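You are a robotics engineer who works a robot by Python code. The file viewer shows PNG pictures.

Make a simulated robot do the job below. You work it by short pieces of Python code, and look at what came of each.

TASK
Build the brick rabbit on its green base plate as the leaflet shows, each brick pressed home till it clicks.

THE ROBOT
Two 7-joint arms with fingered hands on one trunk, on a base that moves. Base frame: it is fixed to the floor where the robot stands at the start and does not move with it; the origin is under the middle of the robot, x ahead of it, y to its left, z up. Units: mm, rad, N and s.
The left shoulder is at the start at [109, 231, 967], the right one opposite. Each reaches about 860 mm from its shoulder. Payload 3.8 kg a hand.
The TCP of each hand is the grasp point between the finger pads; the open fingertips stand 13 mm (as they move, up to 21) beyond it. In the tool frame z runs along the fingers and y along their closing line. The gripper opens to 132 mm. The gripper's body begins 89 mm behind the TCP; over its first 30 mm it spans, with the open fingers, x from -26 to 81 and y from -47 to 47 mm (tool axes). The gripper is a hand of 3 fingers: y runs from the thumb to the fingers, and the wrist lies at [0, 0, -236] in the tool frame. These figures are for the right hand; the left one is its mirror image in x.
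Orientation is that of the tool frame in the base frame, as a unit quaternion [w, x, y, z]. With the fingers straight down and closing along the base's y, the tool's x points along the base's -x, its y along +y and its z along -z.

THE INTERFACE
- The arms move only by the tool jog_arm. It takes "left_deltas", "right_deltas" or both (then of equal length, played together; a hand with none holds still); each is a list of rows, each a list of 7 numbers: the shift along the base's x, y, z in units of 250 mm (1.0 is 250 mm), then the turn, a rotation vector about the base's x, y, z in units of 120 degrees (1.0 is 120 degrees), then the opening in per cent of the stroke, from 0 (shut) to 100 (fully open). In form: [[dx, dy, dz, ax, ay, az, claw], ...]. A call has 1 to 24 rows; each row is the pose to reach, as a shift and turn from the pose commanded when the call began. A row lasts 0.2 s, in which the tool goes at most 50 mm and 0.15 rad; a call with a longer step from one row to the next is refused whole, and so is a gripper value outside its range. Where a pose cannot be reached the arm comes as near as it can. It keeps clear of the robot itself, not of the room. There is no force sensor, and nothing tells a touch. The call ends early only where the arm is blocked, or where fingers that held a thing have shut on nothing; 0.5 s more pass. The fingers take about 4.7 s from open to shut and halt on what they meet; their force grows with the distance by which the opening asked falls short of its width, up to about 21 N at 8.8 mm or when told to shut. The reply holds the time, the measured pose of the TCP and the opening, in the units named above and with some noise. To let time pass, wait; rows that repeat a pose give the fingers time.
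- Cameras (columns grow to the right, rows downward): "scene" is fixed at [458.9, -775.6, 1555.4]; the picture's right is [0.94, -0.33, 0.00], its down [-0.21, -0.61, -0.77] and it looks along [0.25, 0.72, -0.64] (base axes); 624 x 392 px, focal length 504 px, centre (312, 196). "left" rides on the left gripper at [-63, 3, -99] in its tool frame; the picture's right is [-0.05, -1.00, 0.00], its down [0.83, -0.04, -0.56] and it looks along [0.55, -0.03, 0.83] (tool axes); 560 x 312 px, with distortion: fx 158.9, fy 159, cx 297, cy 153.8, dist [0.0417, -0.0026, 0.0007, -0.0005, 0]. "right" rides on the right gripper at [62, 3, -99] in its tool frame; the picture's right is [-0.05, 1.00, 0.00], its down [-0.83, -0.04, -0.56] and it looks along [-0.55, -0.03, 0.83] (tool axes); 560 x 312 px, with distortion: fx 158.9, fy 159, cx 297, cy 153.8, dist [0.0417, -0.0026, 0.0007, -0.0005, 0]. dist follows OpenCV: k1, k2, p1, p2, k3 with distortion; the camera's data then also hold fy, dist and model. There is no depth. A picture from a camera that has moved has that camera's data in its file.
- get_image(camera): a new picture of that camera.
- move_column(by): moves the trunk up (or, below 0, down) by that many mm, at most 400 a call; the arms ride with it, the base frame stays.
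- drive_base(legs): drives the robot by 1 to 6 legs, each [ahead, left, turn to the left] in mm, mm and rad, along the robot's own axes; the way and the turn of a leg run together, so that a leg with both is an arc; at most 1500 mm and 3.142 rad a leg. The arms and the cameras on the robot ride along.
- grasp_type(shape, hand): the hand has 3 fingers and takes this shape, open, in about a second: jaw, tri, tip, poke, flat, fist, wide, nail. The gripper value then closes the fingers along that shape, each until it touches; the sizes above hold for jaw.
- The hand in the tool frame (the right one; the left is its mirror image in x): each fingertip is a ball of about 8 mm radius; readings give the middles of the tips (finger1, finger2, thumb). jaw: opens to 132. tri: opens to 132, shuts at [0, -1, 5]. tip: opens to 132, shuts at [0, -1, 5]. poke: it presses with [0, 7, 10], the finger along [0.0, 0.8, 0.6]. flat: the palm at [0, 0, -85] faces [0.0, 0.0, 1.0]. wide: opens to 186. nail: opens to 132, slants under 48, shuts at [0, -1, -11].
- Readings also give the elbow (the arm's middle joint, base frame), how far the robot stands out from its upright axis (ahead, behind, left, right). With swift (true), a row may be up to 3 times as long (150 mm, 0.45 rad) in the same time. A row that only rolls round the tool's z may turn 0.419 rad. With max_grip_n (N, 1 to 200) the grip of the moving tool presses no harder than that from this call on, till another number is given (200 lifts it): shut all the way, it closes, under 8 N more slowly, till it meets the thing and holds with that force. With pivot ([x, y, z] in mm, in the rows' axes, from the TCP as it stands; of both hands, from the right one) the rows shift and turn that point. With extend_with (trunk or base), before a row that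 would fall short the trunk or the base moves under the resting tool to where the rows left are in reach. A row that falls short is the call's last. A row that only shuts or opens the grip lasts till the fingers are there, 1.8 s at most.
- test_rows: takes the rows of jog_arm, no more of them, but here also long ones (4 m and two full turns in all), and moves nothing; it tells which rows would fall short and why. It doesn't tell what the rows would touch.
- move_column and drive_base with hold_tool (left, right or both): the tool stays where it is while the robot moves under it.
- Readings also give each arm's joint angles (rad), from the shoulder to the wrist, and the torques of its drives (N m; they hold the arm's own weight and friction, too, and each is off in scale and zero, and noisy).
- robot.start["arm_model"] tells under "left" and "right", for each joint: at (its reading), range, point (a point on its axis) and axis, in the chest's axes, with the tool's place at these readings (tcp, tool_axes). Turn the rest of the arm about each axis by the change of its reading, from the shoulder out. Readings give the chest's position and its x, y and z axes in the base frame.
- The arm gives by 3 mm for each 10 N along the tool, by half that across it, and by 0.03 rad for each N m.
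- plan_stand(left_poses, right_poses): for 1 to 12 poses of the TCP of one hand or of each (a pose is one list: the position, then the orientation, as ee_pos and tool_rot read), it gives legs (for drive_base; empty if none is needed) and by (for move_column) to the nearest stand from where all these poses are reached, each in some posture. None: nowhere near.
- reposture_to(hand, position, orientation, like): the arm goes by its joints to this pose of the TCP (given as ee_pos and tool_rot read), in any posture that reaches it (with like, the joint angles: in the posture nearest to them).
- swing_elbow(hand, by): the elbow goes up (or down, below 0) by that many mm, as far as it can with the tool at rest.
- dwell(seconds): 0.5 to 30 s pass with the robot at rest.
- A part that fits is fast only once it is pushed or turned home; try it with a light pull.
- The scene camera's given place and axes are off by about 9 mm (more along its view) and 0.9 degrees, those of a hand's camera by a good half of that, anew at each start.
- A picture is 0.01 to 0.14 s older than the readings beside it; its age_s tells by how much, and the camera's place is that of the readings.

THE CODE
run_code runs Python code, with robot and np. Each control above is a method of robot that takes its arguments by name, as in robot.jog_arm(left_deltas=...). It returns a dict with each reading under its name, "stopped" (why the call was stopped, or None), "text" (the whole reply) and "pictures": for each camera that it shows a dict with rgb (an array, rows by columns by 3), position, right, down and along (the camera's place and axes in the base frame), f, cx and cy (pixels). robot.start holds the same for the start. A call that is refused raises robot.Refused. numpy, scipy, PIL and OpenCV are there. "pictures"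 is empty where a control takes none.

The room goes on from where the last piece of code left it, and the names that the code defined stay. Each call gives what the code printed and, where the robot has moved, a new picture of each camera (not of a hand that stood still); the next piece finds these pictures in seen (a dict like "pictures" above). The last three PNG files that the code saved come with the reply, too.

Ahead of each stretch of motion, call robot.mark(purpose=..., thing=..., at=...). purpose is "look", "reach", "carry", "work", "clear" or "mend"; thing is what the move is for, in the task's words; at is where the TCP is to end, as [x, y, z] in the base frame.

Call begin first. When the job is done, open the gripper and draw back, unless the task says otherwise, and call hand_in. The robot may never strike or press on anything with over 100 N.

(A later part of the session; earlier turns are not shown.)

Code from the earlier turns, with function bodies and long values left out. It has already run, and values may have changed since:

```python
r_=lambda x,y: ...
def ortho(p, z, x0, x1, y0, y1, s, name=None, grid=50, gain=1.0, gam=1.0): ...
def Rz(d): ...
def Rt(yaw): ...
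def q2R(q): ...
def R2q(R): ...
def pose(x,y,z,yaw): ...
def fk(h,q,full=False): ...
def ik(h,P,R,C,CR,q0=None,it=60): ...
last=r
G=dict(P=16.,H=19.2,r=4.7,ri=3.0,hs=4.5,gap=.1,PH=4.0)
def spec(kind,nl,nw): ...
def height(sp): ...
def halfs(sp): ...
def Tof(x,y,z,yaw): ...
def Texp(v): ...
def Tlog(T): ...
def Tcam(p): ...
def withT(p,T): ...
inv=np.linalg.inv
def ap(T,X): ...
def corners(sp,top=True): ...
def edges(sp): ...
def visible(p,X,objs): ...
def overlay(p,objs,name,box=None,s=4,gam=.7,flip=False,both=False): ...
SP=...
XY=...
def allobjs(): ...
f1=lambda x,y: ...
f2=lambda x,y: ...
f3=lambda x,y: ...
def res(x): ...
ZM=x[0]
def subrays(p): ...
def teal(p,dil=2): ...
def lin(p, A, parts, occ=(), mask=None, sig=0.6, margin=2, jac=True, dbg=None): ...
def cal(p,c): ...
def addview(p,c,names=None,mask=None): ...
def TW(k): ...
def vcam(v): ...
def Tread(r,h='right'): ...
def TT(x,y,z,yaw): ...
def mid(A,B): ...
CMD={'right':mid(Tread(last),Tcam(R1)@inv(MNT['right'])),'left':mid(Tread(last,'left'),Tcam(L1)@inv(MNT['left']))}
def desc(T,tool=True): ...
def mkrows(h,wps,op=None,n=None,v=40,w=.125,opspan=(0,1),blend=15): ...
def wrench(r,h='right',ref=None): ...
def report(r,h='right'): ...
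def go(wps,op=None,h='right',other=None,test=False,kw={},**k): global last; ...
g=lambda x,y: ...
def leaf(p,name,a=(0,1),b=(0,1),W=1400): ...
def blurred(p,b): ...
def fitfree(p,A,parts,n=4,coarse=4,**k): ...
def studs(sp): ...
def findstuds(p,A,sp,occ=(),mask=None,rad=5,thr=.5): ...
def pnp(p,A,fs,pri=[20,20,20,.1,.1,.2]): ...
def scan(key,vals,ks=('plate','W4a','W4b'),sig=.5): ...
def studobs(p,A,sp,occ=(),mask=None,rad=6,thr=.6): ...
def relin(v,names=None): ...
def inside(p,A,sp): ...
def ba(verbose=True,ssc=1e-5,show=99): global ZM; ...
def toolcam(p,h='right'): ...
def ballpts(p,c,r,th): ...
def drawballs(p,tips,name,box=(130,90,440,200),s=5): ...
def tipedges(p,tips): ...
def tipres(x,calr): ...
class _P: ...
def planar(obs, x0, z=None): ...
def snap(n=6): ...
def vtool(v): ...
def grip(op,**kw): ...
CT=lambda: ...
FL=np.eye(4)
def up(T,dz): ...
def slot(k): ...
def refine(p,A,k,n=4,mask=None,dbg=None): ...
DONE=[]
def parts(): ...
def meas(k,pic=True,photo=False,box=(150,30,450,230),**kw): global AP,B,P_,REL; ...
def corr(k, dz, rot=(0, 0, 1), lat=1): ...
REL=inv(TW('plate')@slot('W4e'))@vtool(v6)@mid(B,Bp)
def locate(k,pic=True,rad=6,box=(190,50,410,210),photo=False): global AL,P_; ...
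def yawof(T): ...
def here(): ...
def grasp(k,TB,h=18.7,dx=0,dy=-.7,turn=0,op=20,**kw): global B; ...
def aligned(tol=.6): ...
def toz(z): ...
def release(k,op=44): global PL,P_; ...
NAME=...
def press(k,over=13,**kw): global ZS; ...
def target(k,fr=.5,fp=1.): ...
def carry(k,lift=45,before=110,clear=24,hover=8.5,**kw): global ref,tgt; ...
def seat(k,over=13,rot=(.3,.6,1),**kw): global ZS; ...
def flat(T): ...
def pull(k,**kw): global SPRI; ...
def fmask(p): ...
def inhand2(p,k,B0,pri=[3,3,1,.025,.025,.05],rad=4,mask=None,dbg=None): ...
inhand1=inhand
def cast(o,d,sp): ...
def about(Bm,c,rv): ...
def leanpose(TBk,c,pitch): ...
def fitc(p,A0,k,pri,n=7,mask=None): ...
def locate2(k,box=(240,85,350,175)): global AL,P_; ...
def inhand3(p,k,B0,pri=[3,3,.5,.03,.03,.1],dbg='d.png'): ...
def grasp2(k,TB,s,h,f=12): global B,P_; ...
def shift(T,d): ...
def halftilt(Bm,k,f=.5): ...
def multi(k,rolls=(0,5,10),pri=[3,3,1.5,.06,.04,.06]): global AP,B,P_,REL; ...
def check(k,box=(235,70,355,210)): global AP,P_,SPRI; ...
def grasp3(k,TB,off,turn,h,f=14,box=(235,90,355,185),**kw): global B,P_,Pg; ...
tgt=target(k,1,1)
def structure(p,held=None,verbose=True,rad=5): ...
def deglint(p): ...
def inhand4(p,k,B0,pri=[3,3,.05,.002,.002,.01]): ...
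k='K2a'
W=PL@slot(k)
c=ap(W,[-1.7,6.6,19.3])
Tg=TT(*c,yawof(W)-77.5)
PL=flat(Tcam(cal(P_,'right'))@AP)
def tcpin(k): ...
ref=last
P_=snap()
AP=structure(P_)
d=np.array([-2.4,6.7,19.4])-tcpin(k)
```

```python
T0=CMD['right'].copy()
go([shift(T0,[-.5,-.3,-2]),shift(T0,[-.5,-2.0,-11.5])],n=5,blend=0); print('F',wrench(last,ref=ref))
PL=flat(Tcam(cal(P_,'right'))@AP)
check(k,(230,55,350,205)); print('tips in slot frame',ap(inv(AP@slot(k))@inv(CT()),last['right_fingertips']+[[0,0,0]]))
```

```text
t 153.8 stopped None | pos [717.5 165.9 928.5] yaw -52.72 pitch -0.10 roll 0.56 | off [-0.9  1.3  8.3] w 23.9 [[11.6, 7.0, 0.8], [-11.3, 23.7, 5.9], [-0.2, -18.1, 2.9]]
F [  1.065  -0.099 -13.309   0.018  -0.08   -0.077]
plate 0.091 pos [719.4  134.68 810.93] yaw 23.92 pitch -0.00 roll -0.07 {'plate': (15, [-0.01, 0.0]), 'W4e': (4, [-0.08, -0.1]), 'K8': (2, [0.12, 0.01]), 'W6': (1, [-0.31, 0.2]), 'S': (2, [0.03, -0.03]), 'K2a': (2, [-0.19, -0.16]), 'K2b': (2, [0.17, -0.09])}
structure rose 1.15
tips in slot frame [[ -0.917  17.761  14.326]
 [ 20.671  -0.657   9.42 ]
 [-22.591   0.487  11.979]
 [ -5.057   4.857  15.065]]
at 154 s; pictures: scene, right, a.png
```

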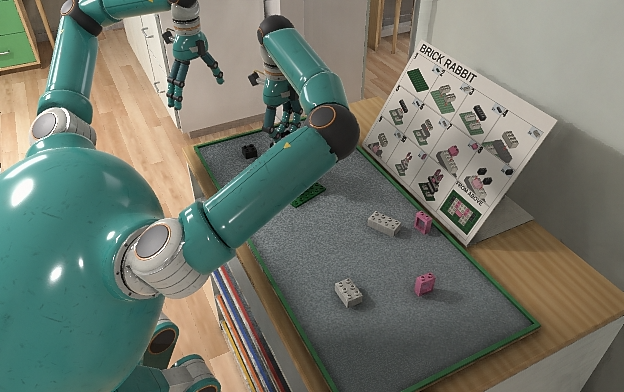

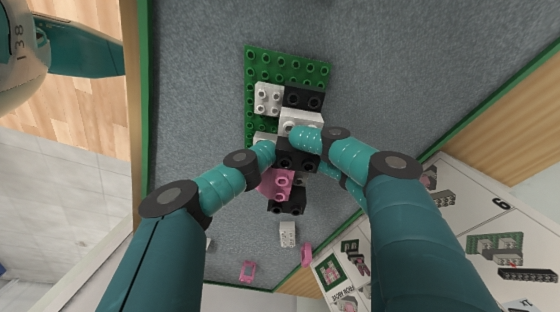

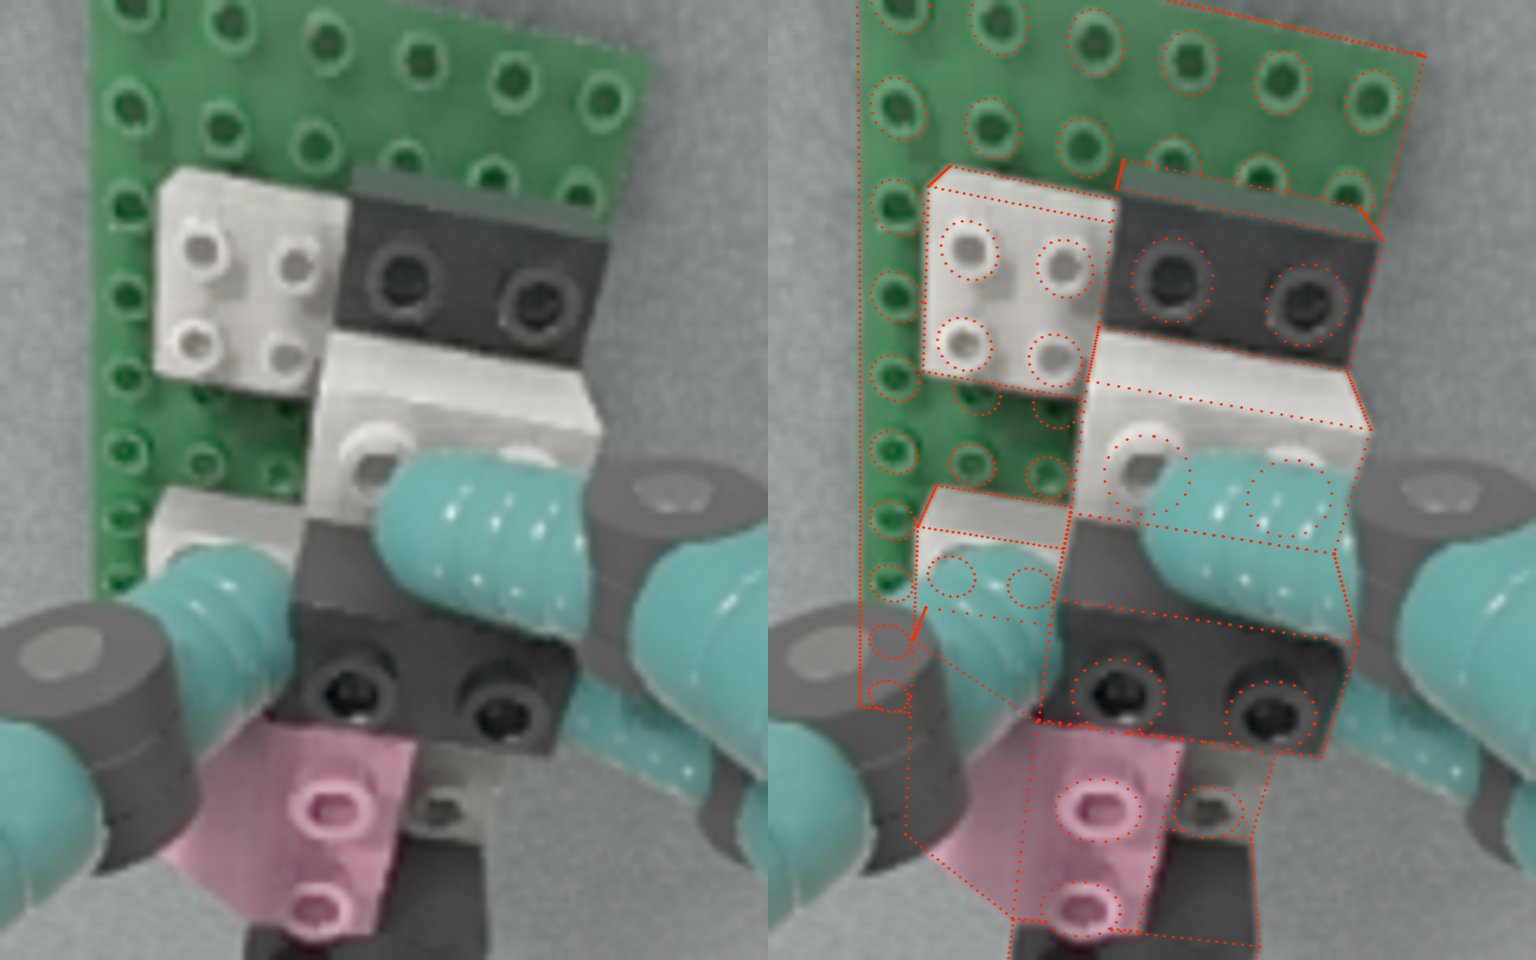

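```python
go(shift(CMD['right'],[0,0,-3]),n=1); print('F',wrench(last,ref=ref))
check(k,(230,55,350,205)); print(tcpin(k)); PL=flat(Tcam(cal(P_,'right'))@AP)
robot.mark(purpose='work',thing='light pull on the '+NAME[k],at=Tg[:3,3].round().tolist())
go(shift(toz(931.7),[0,1,0]),n=3)
check(k,(230,55,350,205)); print(tcpin(k))
```

```text
t 154.5 stopped None | pos [716.6 165.  927.4] yaw -52.87 pitch 0.10 roll 0.46 | off [-1.8  0.4 10.2] w 24.4 [[11.6, 7.0, 0.8], [-11.3, 23.7, 5.9], [-0.4, -17.0, 2.1]]
F [  1.178   0.59  -17.513  -0.123   0.09   -0.028]
plate 0.093 pos [719.14 133.57 810.43] yaw 23.72 pitch 0.10 roll -0.19 {'plate': (16, [0.02, 0.01]), 'W4e': (4, [-0.18, 0.04]), 'K8': (2, [0.07, -0.07]), 'S': (2, [-0.02, 0.07]), 'K2a': (2, [-0.13, 0.02]), 'K2b': (2, [0.04, 0.02])}
structure rose 0.57
[-5.468  4.778 14.349]
t 156.3 stopped None | pos [718.5 166.8 932.4] yaw -52.98 pitch 0.00 roll 0.00 | off [0.5 1.3 0.7] w 21.1 [[12.0, 8.7, 2.1], [-11.7, 25.6, 6.1], [0.1, -17.1, 3.7]]
plate 0.098 pos [716.92 136.32 813.54] yaw 23.39 pitch 2.14 roll 1.08 {'plate': (17, [0.02, -0.01]), 'W4e': (4, [-0.13, -0.07]), 'K8': (2, [-0.07, -0.1]), 'S': (2, [0.14, 0.25]), 'K2a': (2, [0.1, 0.06]), 'K2b': (2, [0.18, 0.04])}
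structure rose 3.56
[-6.656  4.644 16.753]
at 156 s; pictures: scene, right, a.png
```

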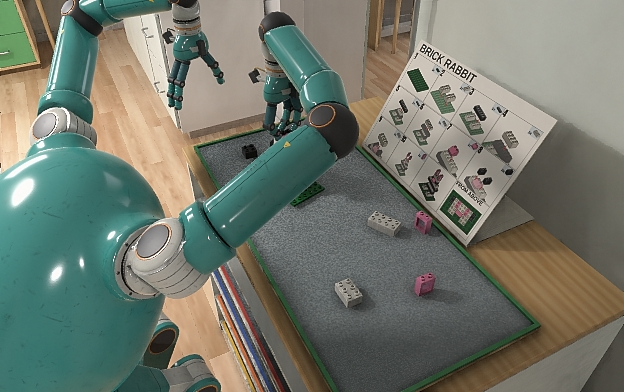

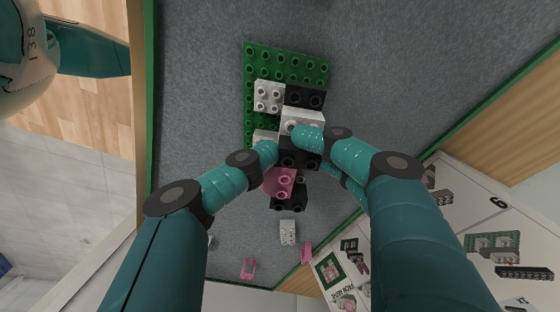

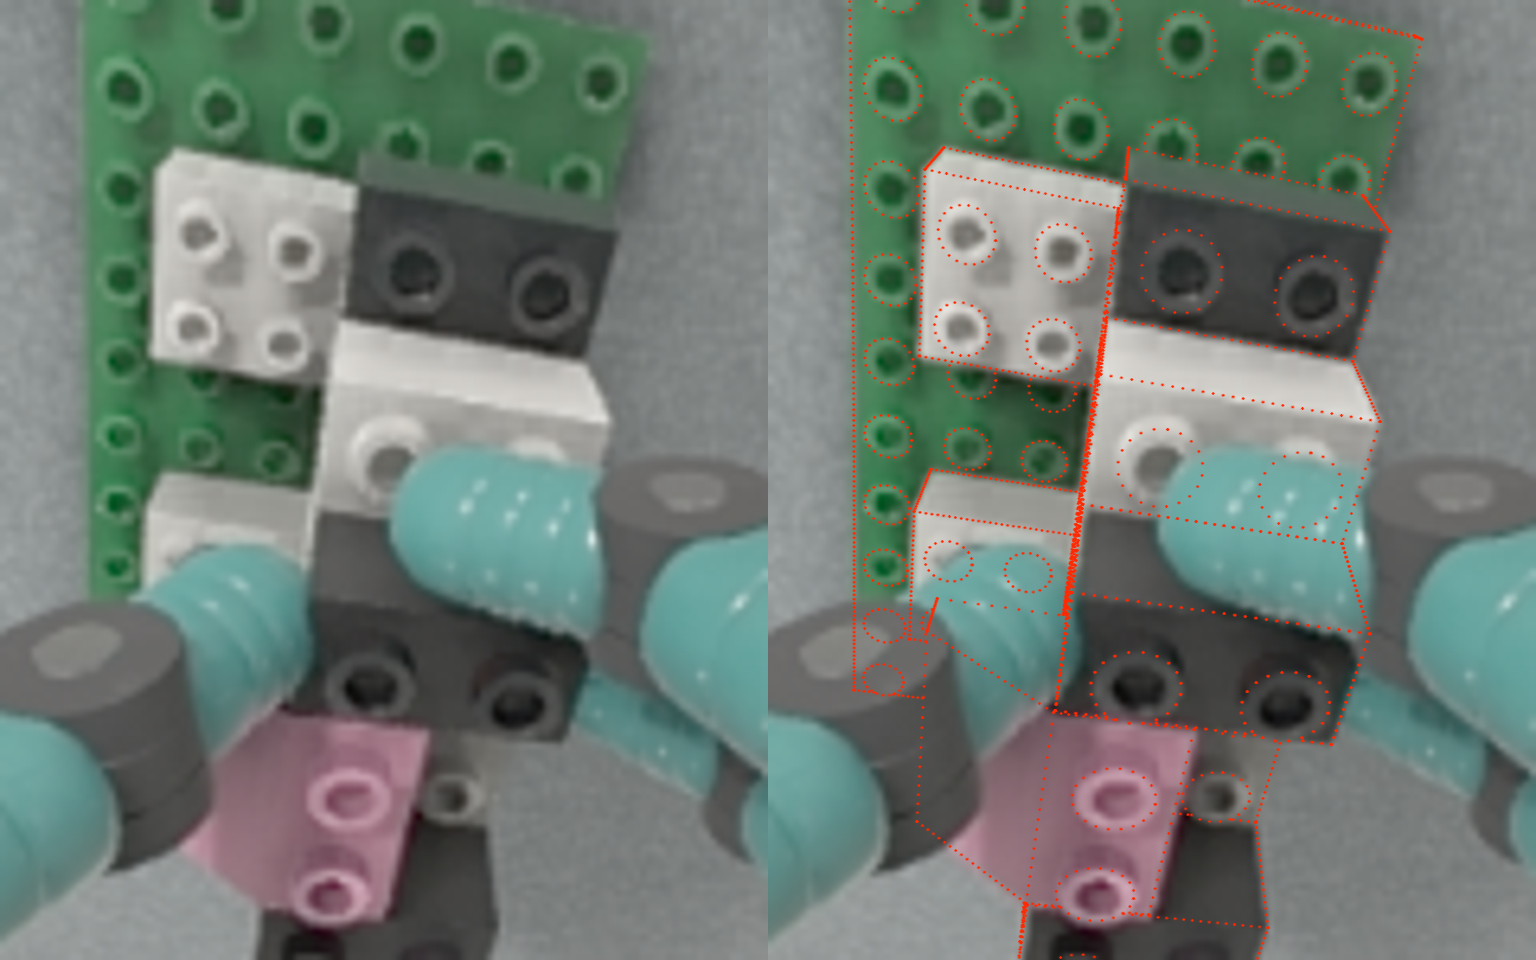

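```python
robot.mark(purpose='clear',thing=NAME[k],at=up(CMD['right'],30)[:3,3].round().tolist())
go(shift(toz(927.3),[-1.5,.7,0]),n=2); grip(46)
PL=flat(Tcam(cal(P_,'right'))@AP); check(k,(230,55,350,205)); PL=flat(Tcam(cal(P_,'right'))@structure(P_))
k='W4b'; x,y,a=XY[k]
robot.mark(purpose='reach',thing=NAME[k],at=[round(x),round(y),829])
C=CMD['right']; go([up(C,33),shift(C,[6,-52,36])],blend=5,v=28)
P_=snap(); AP=structure(P_)
for kk in ['K2a','K2b']:
    A,r=fitc(P_,AP@slot(kk),kk,[2,2,2,.05,.05,.05],n=14); print(kk,desc(inv(AP@slot(kk))@A,False))
overlay(withT(P_,np.eye(4)),[(s_,AP@T) for s_,T in parts()],'r.png',(230,10,350,160),6.4,both=True,gam=.5)
```

```text
t 157.0 stopped None | pos [715.3 165.6 929. ] yaw -52.72 pitch 0.00 roll 0.00 | off [-1.1  0.   1.7] w 21.0 [[11.7, 8.1, 1.9], [-11.7, 25.6, 6.1], [0.1, -17.1, 3.7]]
t 158.5 stopped None | pos [715.4 167.2 927.7] yaw -52.72 pitch -0.05 roll -0.10 | off [-1.   1.6  0.4] w 46.2 [[12.1, 30.5, 4.4], [-12.8, 30.5, 5.0], [-0.4, -32.7, 4.0]]
plate 0.103 pos [716.58 134.72 809.94] yaw 24.22 pitch 0.07 roll -0.20 {'plate': (15, [-0.01, 0.02]), 'W4e': (4, [-0.05, -0.17]), 'W4d': (1, [-0.1, -0.12]), 'K8': (2, [-0.02, -0.06]), 'W6': (3, [-0.33, 0.06]), 'S': (2, [0.23, 0.12]), 'K2a': (2, [-0.27, 0.04]), 'K2b': (2, [-0.03, -0.03])}
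structure rose 0.08
plate 0.099 pos [716.59 134.74 809.85] yaw 24.24 pitch 0.05 roll -0.16 {'plate': (15, [-0.04, 0.03]), 'W4e': (4, [-0.06, -0.16]), 'W4d': (1, [-0.13, -0.08]), 'K8': (2, [0.03, -0.11]), 'W6': (3, [-0.29, 0.03]), 'S': (2, [0.25, 0.13]), 'K2a': (2, [-0.22, 0.01]), 'K2b': (2, [-0.03, 0.01])}
t 159.7 stopped None | pos [743.  118.7 964.7] yaw -52.72 pitch 0.10 roll -0.05 | off [-0.2 -1.9  1.4] w 45.5 [[11.4, 30.8, 4.4], [-12.8, 30.5, 5.0], [-0.7, -31.8, 4.2]]
plate 0.076 pos [716.97 134.41 809.62] yaw 24.08 pitch 0.15 roll -0.21 {'plate': (11, [-0.06, 0.04]), 'W4e': (2, [0.02, 0.07]), 'K8': (1, [0.29, -0.07]), 'W6': (3, [-0.23, 0.03]), 'S': (2, [0.19, -0.06]), 'K2a': (2, [0.25, 0.25]), 'K2b': (1, [-0.27, 0.1])}
K2a pos [-0.4   0.15 -0.24] yaw -0.59 pitch 0.90 roll 1.41
K2b pos [-0.72 -0.5   0.58] yaw 0.44 pitch 0.55 roll -1.85
at 160 s; pictures: scene, right, a.png, r.png
```

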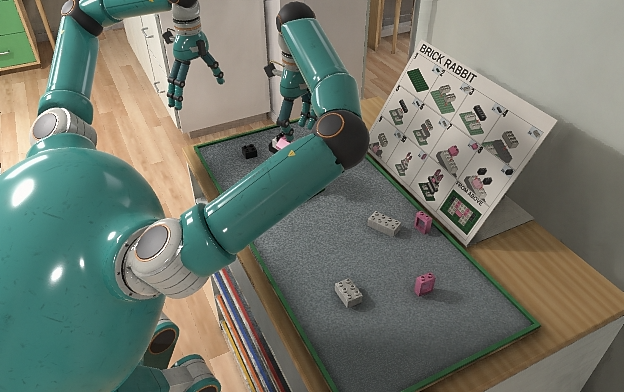

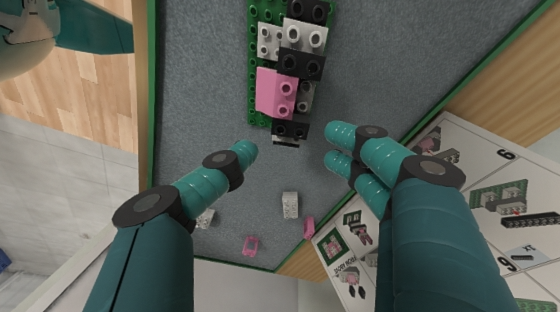

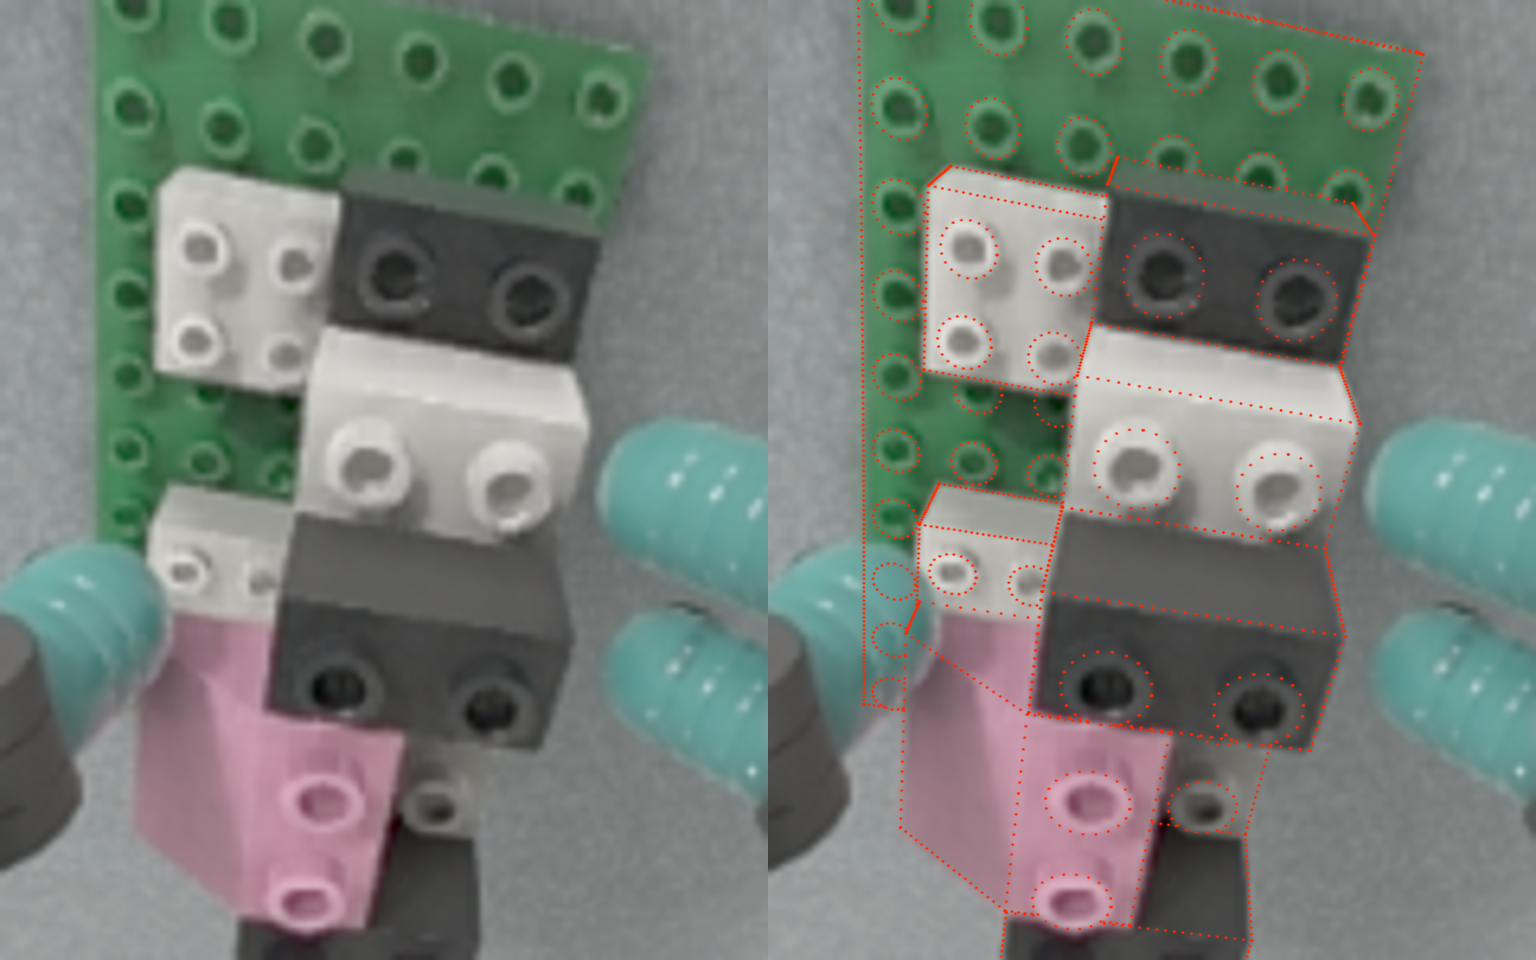

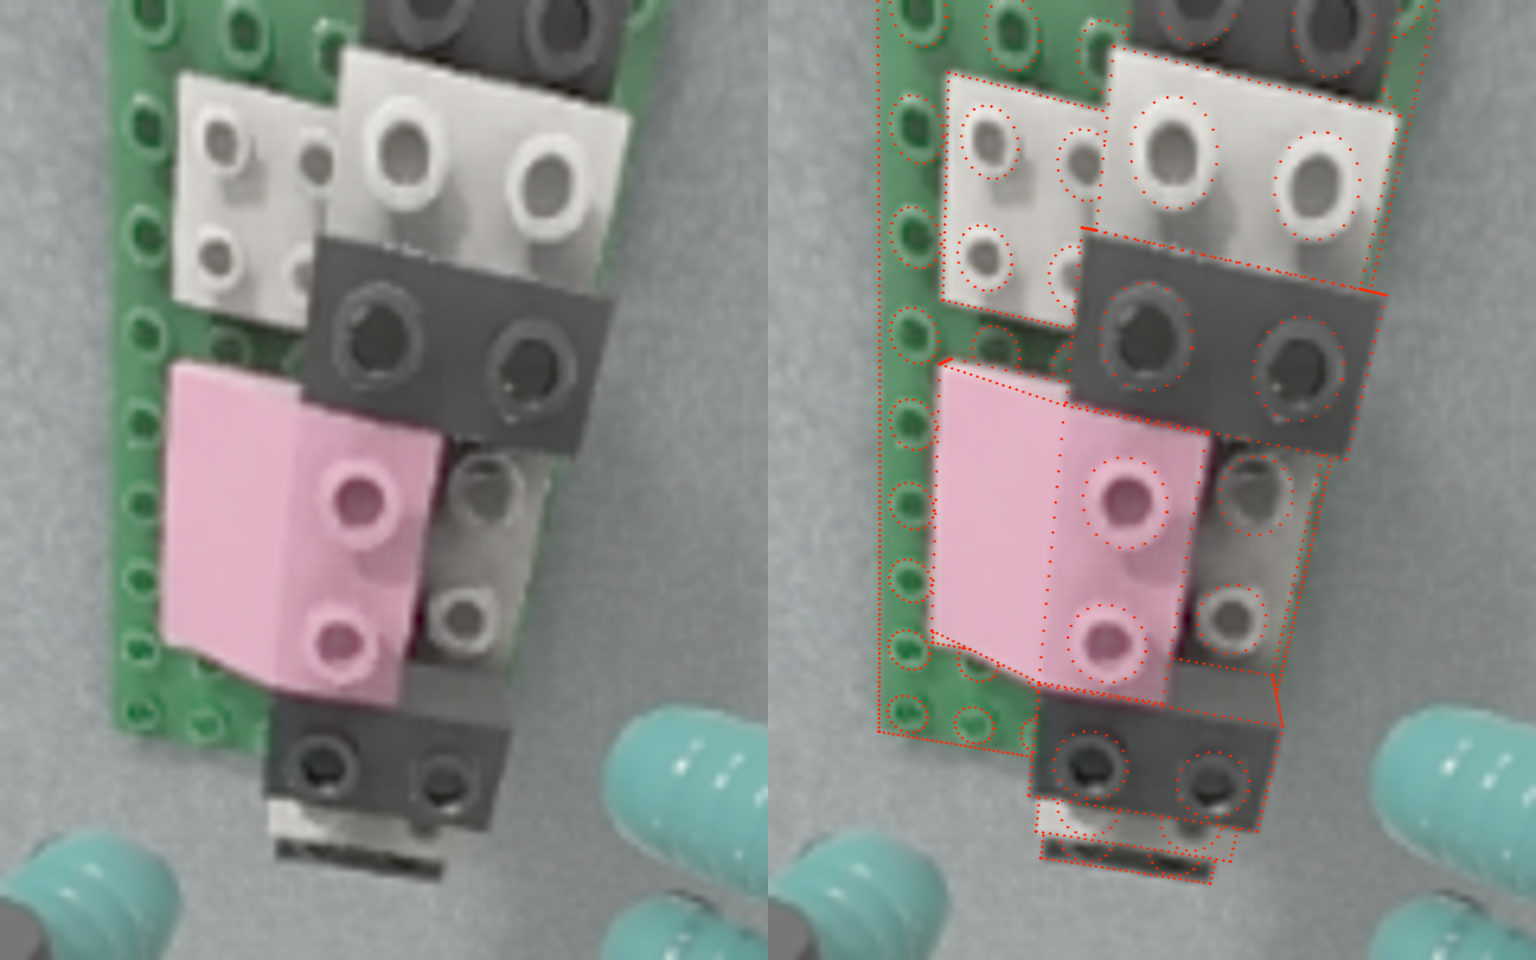

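```python
SKIP=set(); inhand=inhand1
go([TT(785,45,950,-54),TT(x-6,y+10,885,a),TT(x,y,ZM+43,a)],45,blend=12)
TB=locate(k,pic=False)
assert np.hypot(*(TB[:2,3]-XY[k][:2]))<4
c=TB[:3,3]+Rz(yawof(TB))@[0,-.7,18.8]; T=TT(*c,yawof(TB))
go(T,n=3); grip(20,max_grip_n=200); B=inhand(snap(),k,inv(T)@TB)
assert 27<last['right_gripper_width']<33
carry(k,lift=75,before=115,clear=20); BOX=(180,0,410,210); meas(k,box=BOX)
```

```text
t 161.8 stopped None | pos [866.4 -77.7 851.8] yaw -54.87 pitch 0.04 roll -0.41 | off [ 0.4  1.6 -1.7] w 45.5 [[11.4, 30.8, 4.4], [-12.8, 30.5, 5.0], [-0.7, -31.8, 4.2]]
W4b 8 0.084 pos [866.54 -79.22 810.04] yaw -55.00 pitch 0.04 roll -0.03 map [865.964 -79.291 -55.103]
to tool pos [  1.09  -0.04 -41.91] yaw -0.13 pitch 0.01 roll 0.38
t 162.8 stopped None | pos [867.  -78.  830.1] yaw -55.28 pitch 0.10 roll -0.31 | off [ 1.   2.6 -0.3] w 45.5 [[11.4, 30.8, 4.4], [-12.8, 30.5, 5.0], [-0.7, -31.8, 4.2]]
t 163.9 stopped None | pos [867.  -78.2 830.1] yaw -55.28 pitch 0.10 roll -0.31 | off [ 1.   2.4 -0.3] w 27.9 [[11.5, 22.1, 4.0], [-11.7, 21.8, 5.3], [-0.1, -20.6, 3.2]]
in hand 8 0.047 pos [  0.81   0.23 -18.74] yaw 0.29 pitch 0.00 roll -1.52
target pos [730.18 141.75 950.09] yaw -66.06 pitch 0.00 roll 0.76
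t 166.6 stopped None | pos [729.1 142.4 957.1] yaw -66.01 pitch 0.24 roll 0.80 | off [-1.1  0.7 -1.5] w 28.3 [[11.5, 21.4, 4.9], [-11.7, 21.8, 5.3], [-0.1, -20.6, 3.2]]
in hand 8 0.033 pos [  0.8   -0.1  -18.59] yaw 0.09 pitch 0.06 roll -2.07
plate 0.094 pos [716.72 134.96 808.81] yaw 24.12 pitch 0.02 roll -0.00 {'plate': (13, [-0.04, -0.04]), 'W4e': (2, [-0.03, 0.1]), 'K8': (2, [0.11, -0.0]), 'W6': (2, [-0.05, -0.01])}
REL pos [-1.19 -1.18  8.87] yaw 0.02 pitch 0.29 roll -1.29
at 167 s; pictures: scene, right, r.png
```

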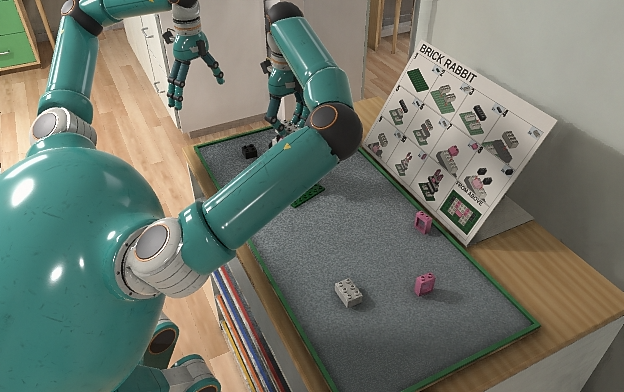

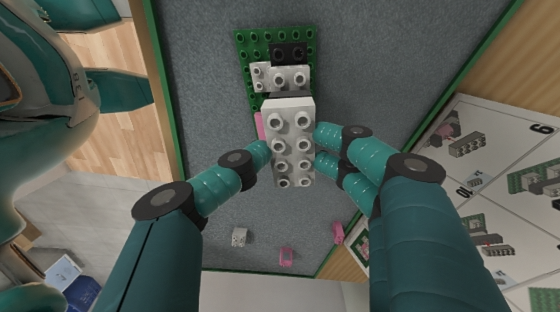

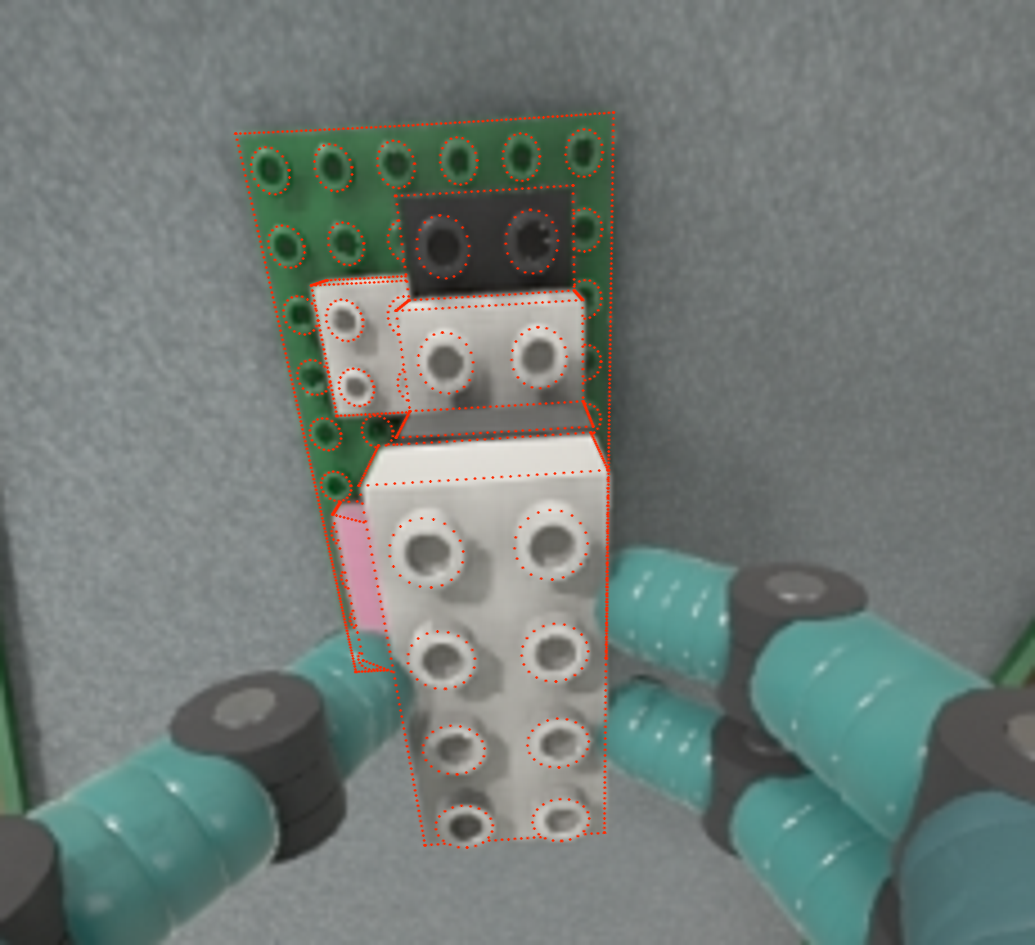

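```python
seat(k,15,rot=(.5,.6,1))
```

```text
t 167.3 stopped None | pos [729.3 141.2 954.1] yaw -66.08 pitch -0.24 roll 1.11 | off [-2.2  0.1  0.4] w 28.3 [[11.5, 21.4, 4.9], [-12.4, 21.0, 4.8], [-0.1, -20.6, 3.2]]
in hand 8 0.059 pos [  0.86  -0.15 -18.67] yaw -0.18 pitch -0.02 roll -2.04
plate 0.064 pos [716.2  133.43 809.74] yaw 24.16 pitch 0.17 roll -0.18 {'plate': (13, [-0.02, 0.03]), 'W4e': (2, [-0.06, -0.1]), 'K8': (2, [0.19, -0.05]), 'W6': (2, [-0.01, -0.04])}
REL pos [-0.01 -0.2   4.31] yaw -0.39 pitch 0.00 roll -0.77
t 168.5 stopped None | pos [729.4 140.7 948. ] yaw -65.60 pitch 0.00 roll 1.91 | off [-2.3 -0.5 13.6] w 29.3 [[12.4, 20.5, 3.7], [-11.8, 21.7, 4.0], [-0.1, -20.6, 3.2]]
F [  1.13    0.239 -25.104  -0.012  -0.068   0.055]
in hand 8 0.044 pos [  0.52  -0.1  -16.31] yaw -0.51 pitch 0.29 roll -2.44
plate 0.069 pos [715.96 133.86 809.54] yaw 24.18 pitch 0.06 roll -0.08 {'plate': (13, [-0.04, 0.02]), 'W4e': (2, [-0.04, -0.06]), 'K8': (2, [0.09, 0.18]), 'W6': (2, [-0.03, -0.11])}
REL pos [-0.33 -0.32  0.45] yaw -0.23 pitch 0.44 roll -0.45
at 169 s; pictures: scene, right, r.png
```

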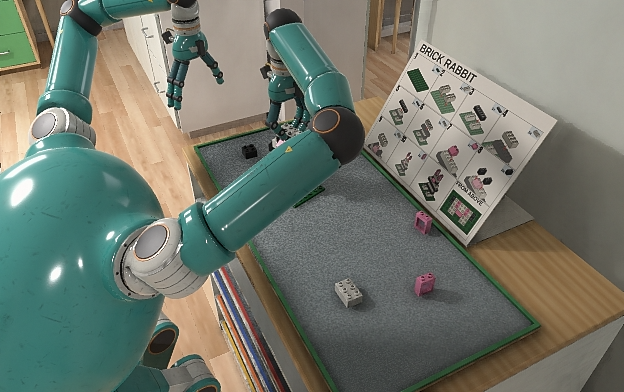

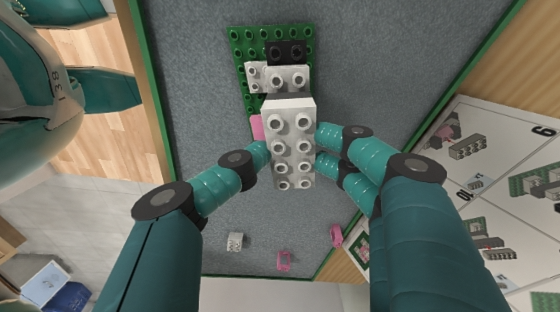

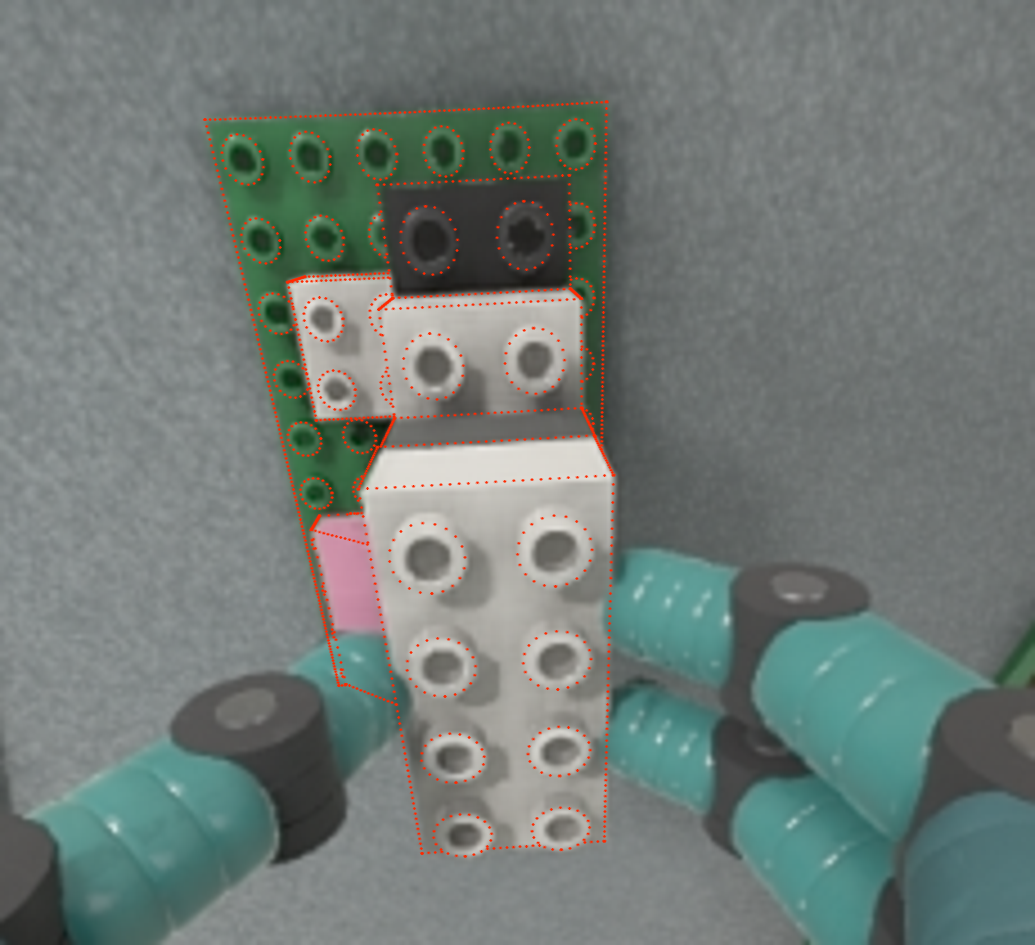

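```python
ok=pull(k); print(ok)
assert abs(REL[2,3])<1.3
release(k)
k='Ea'; XY[k][2]+=180; x,y,_=ap(TW(k),[-1.7,-6,0]); a=XY[k][2]-102.5
C=CMD['right']
wp=[up(C,34),TT(800,55,980,-45),TT(x-8,y+10,905,a),TT(x,y,ZM+60,a)]
rows,_=mkrows('right',wp,46,blend=10); t=robot.test_rows(right_deltas=rows)['text']; print(len(rows),t); assert 'every row' in t
robot.mark(purpose='reach',thing=NAME[k],at=[round(x),round(y),830])
go(wp,46,blend=10)
TB=locate(k,pic=False); PHa=P_; AHa=AL
overlay(withT(P_,np.eye(4)),[(SP[k],AL)],'a.png',(245,85,340,170),8,both=True,gam=.7)
```

```text
t 169.5 stopped None | pos [731.6 142.1 951.8] yaw -65.67 pitch -0.31 roll 1.43 | off [-0.1  0.9 -0.7] w 28.4 [[12.1, 21.8, 5.4], [-12.2, 22.4, 4.7], [-0.1, -20.6, 3.2]]
in hand 8 0.047 pos [  0.84   0.25 -18.52] yaw 0.01 pitch -0.22 roll -1.37
plate 0.074 pos [719.58 133.58 810.66] yaw 24.31 pitch -0.23 roll -0.53 {'plate': (13, [0.0, 0.03]), 'W4e': (2, [0.08, 0.08]), 'K8': (2, [-0.1, -0.12]), 'W6': (2, [0.0, -0.0])}
REL pos [-0.09 -0.17  0.78] yaw 0.03 pitch 0.04 roll -0.20
structure rose 0.97
True
t 170.3 stopped None | pos [731.9 141.4 950.9] yaw -65.67 pitch -0.40 roll 1.49 | off [0.2 0.2 2. ] w 28.3 [[12.1, 21.8, 5.4], [-12.2, 22.4, 4.7], [-0.1, -20.6, 3.2]]
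t 171.5 stopped None | pos [731.6 142.6 948.3] yaw -65.67 pitch -0.37 roll 1.33 | off [-0.1  1.4 -0.6] w 43.6 [[11.6, 29.5, 4.7], [-11.5, 29.8, 5.3], [-0.7, -29.5, 4.4]]
plate 0.085 pos [720.02 133.94 810.34] yaw 24.48 pitch 0.00 roll -0.15 {'plate': (13, [-0.04, 0.06]), 'W4e': (2, [0.05, 0.04]), 'K8': (2, [0.3, 0.03]), 'W6': (2, [-0.08, -0.21]), 'W4b': (8, [-0.03, 0.02])}
15 every row is in reach
right fingertips at the last pose, as now bent (base frame): [[931.0, -83.0, 866.0], [955.0, -81.0, 866.0], [949.0, -142.0, 867.0]]
t 174.9 stopped None | pos [ 946.2 -110.3  870.9] yaw 5.39 pitch -0.11 roll -0.01 | off [0.3 2.4 0.4] w 45.5 [[12.1, 31.0, 5.0], [-11.9, 31.4, 4.9], [0.1, -32.2, 3.6]]
Ea 2 0.049 pos [ 940.   -111.79  810.41] yaw 105.92 pitch -0.00 roll 0.00 map [ 939.694 -112.91   107.723]
to tool pos [ -5.91  -0.17 -60.78] yaw 100.51 pitch -0.02 roll 0.11
at 175 s; pictures: scene, right, a.png
```

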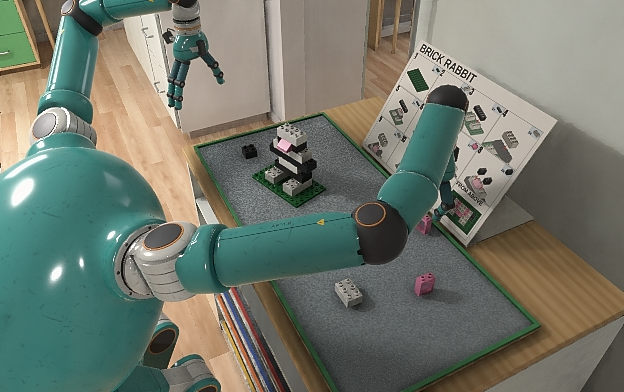

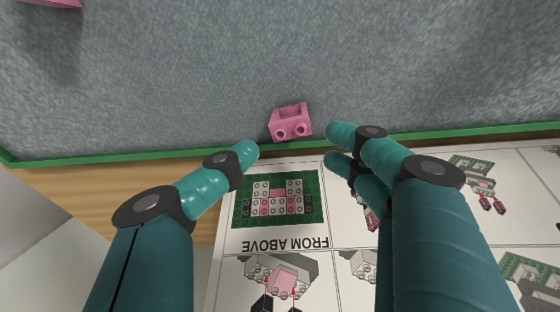

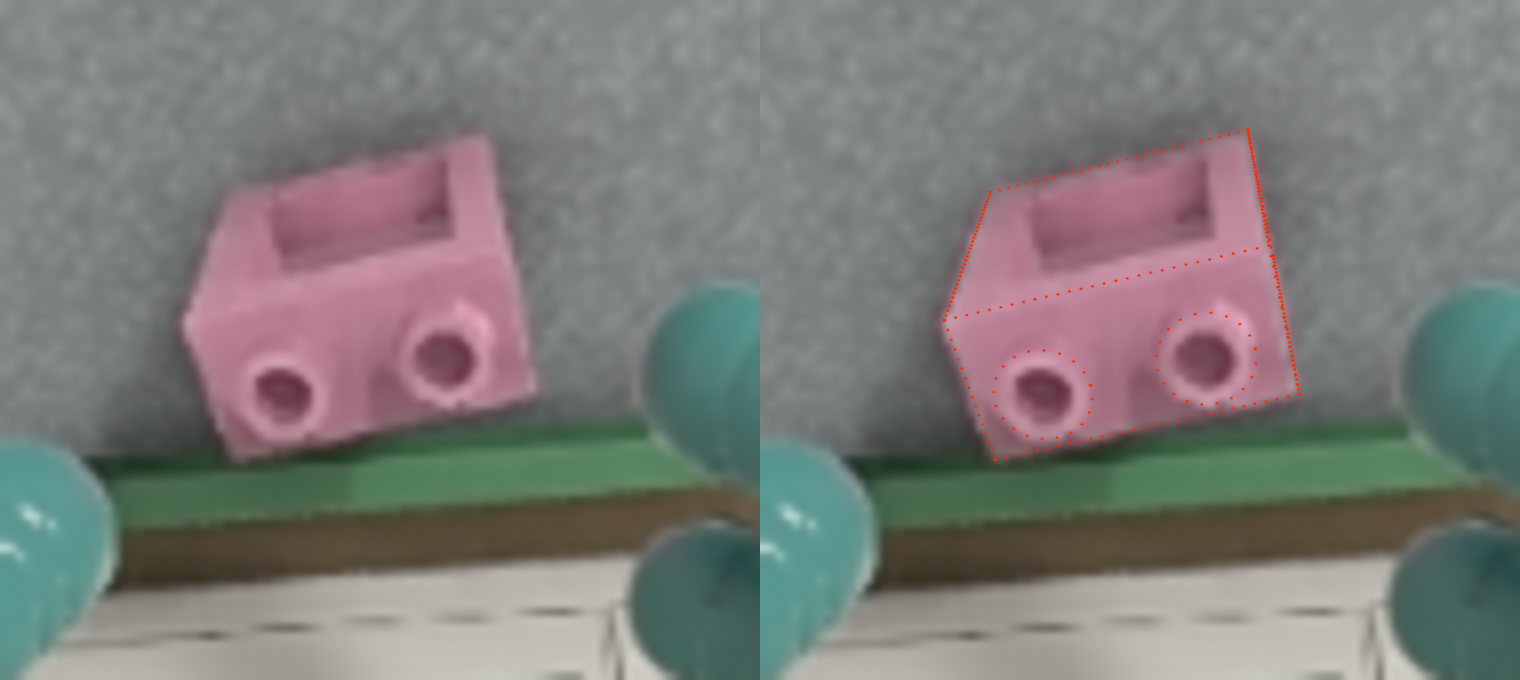

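```python
_cast1=cast
def cast(o,d,sp):
    t,c,F=_cast1(o,d,sp)
    if sp['kind']=='win':
        X=o+d*np.minimum(t,5000)[:,None]; m=((c==3)|(c==4))&(t<1e8)&(np.abs(X[:,0])<G['wx'])&(X[:,2]>G['zs'])&(X[:,2]<G['zt'])
        dd=np.where(np.abs(d)<1e-9,1e-9,d)
        tz=(np.where(dd[:,2]<0,G['zs'],G['zt'])-X[:,2])/dd[:,2]; tx=(np.sign(dd[:,0])*G['wx']-X[:,0])/dd[:,0]; ty=15.7/np.abs(dd[:,1])
        w=np.argmin([tz,tx,ty],0); F[m]=0; F[:,20:22]=0
        F[:,5]=m&(w==0); F[:,14]=m&(w==1); F[:,20]=m&(w==2); F[:,21]=F[:,5]*(X[:,1]+tz*dd[:,1])/8
    return t,c,F
G.update(wx=10,zs=7,zt=32)
Ah,r=fitc(PHa,AHa@Texp([0,0,-.4,0,0,0]),k,[3,3,.3,.002,.002,.1],n=8); print(r)
for key,vals in [('wx',[9,9.5,10,10.5,11]),('zs',[4,5,6,7,8,9]),('zt',[30,31,32,33,34,35])]:
    rs=[]
    for val in vals: G[key]=val; rs.append(lin(PHa,Ah,[(SP[k],np.eye(4))],jac=False,sig=.5)['rms'])
    G[key]=vals[int(np.argmin(rs))]; print(key,G[key],np.round(rs,2))
Ah,r=fitc(PHa,Ah,k,[3,3,.1,.002,.002,.1],n=8); print(r,desc(FL@CT()@Ah,False))
Af,r=fitc(PHa,Ah,k,[5,5,3,.1,.1,.1],n=10); print('free vs flat',r,desc(inv(Ah)@Af,False))
TB=CMD['right']@CT()@Ah
inhand=inhand3
grasp3(k,TB,(-1.7,-6),-102.5,20,box=(235,100,355,205),pri=[3,3,1,.08,.08,.1])
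```

```text
9.682057129451852
wx 11 [10.32 10.05  9.67  9.32  9.14]
zs 8 [9.23 9.19 9.15 9.14 9.11 9.12]
zt 32 [9.79 9.39 9.11 9.14 9.49 9.96]
9.075165432914554 pos [ -5.69  -0.25 -60.89] yaw 100.60 pitch 0.07 roll 0.01
free vs flat 8.858671412566032 pos [-0.33 -0.06  0.57] yaw -0.40 pitch 0.66 roll -0.49
t 175.9 stopped None | pos [ 946.4 -111.2  830. ] yaw 3.55 pitch -0.23 roll -0.12 | off [-0.1  2.3  0.4] w 45.5 [[12.1, 31.0, 5.0], [-11.9, 31.4, 4.9], [0.1, -32.2, 3.6]]
t 177.2 stopped None | pos [ 946.5 -111.4  830.2] yaw 3.55 pitch -0.23 roll -0.12 | off [-0.   2.1  0.6] w 23.8 [[11.9, 24.3, 6.1], [-12.3, 9.9, 1.9], [-0.6, -18.1, 3.2]]
in hand 17.65 pos [ -8.63   2.05 -20.45] yaw 105.93 pitch 1.31 roll 5.55
tips in brick frame [[22.0, -1.5, 15.1], [1.4, -20.4, 20.7], [-22.3, -1.7, 17.0]]
at 177 s; pictures: scene, right, d.png, r.png
```

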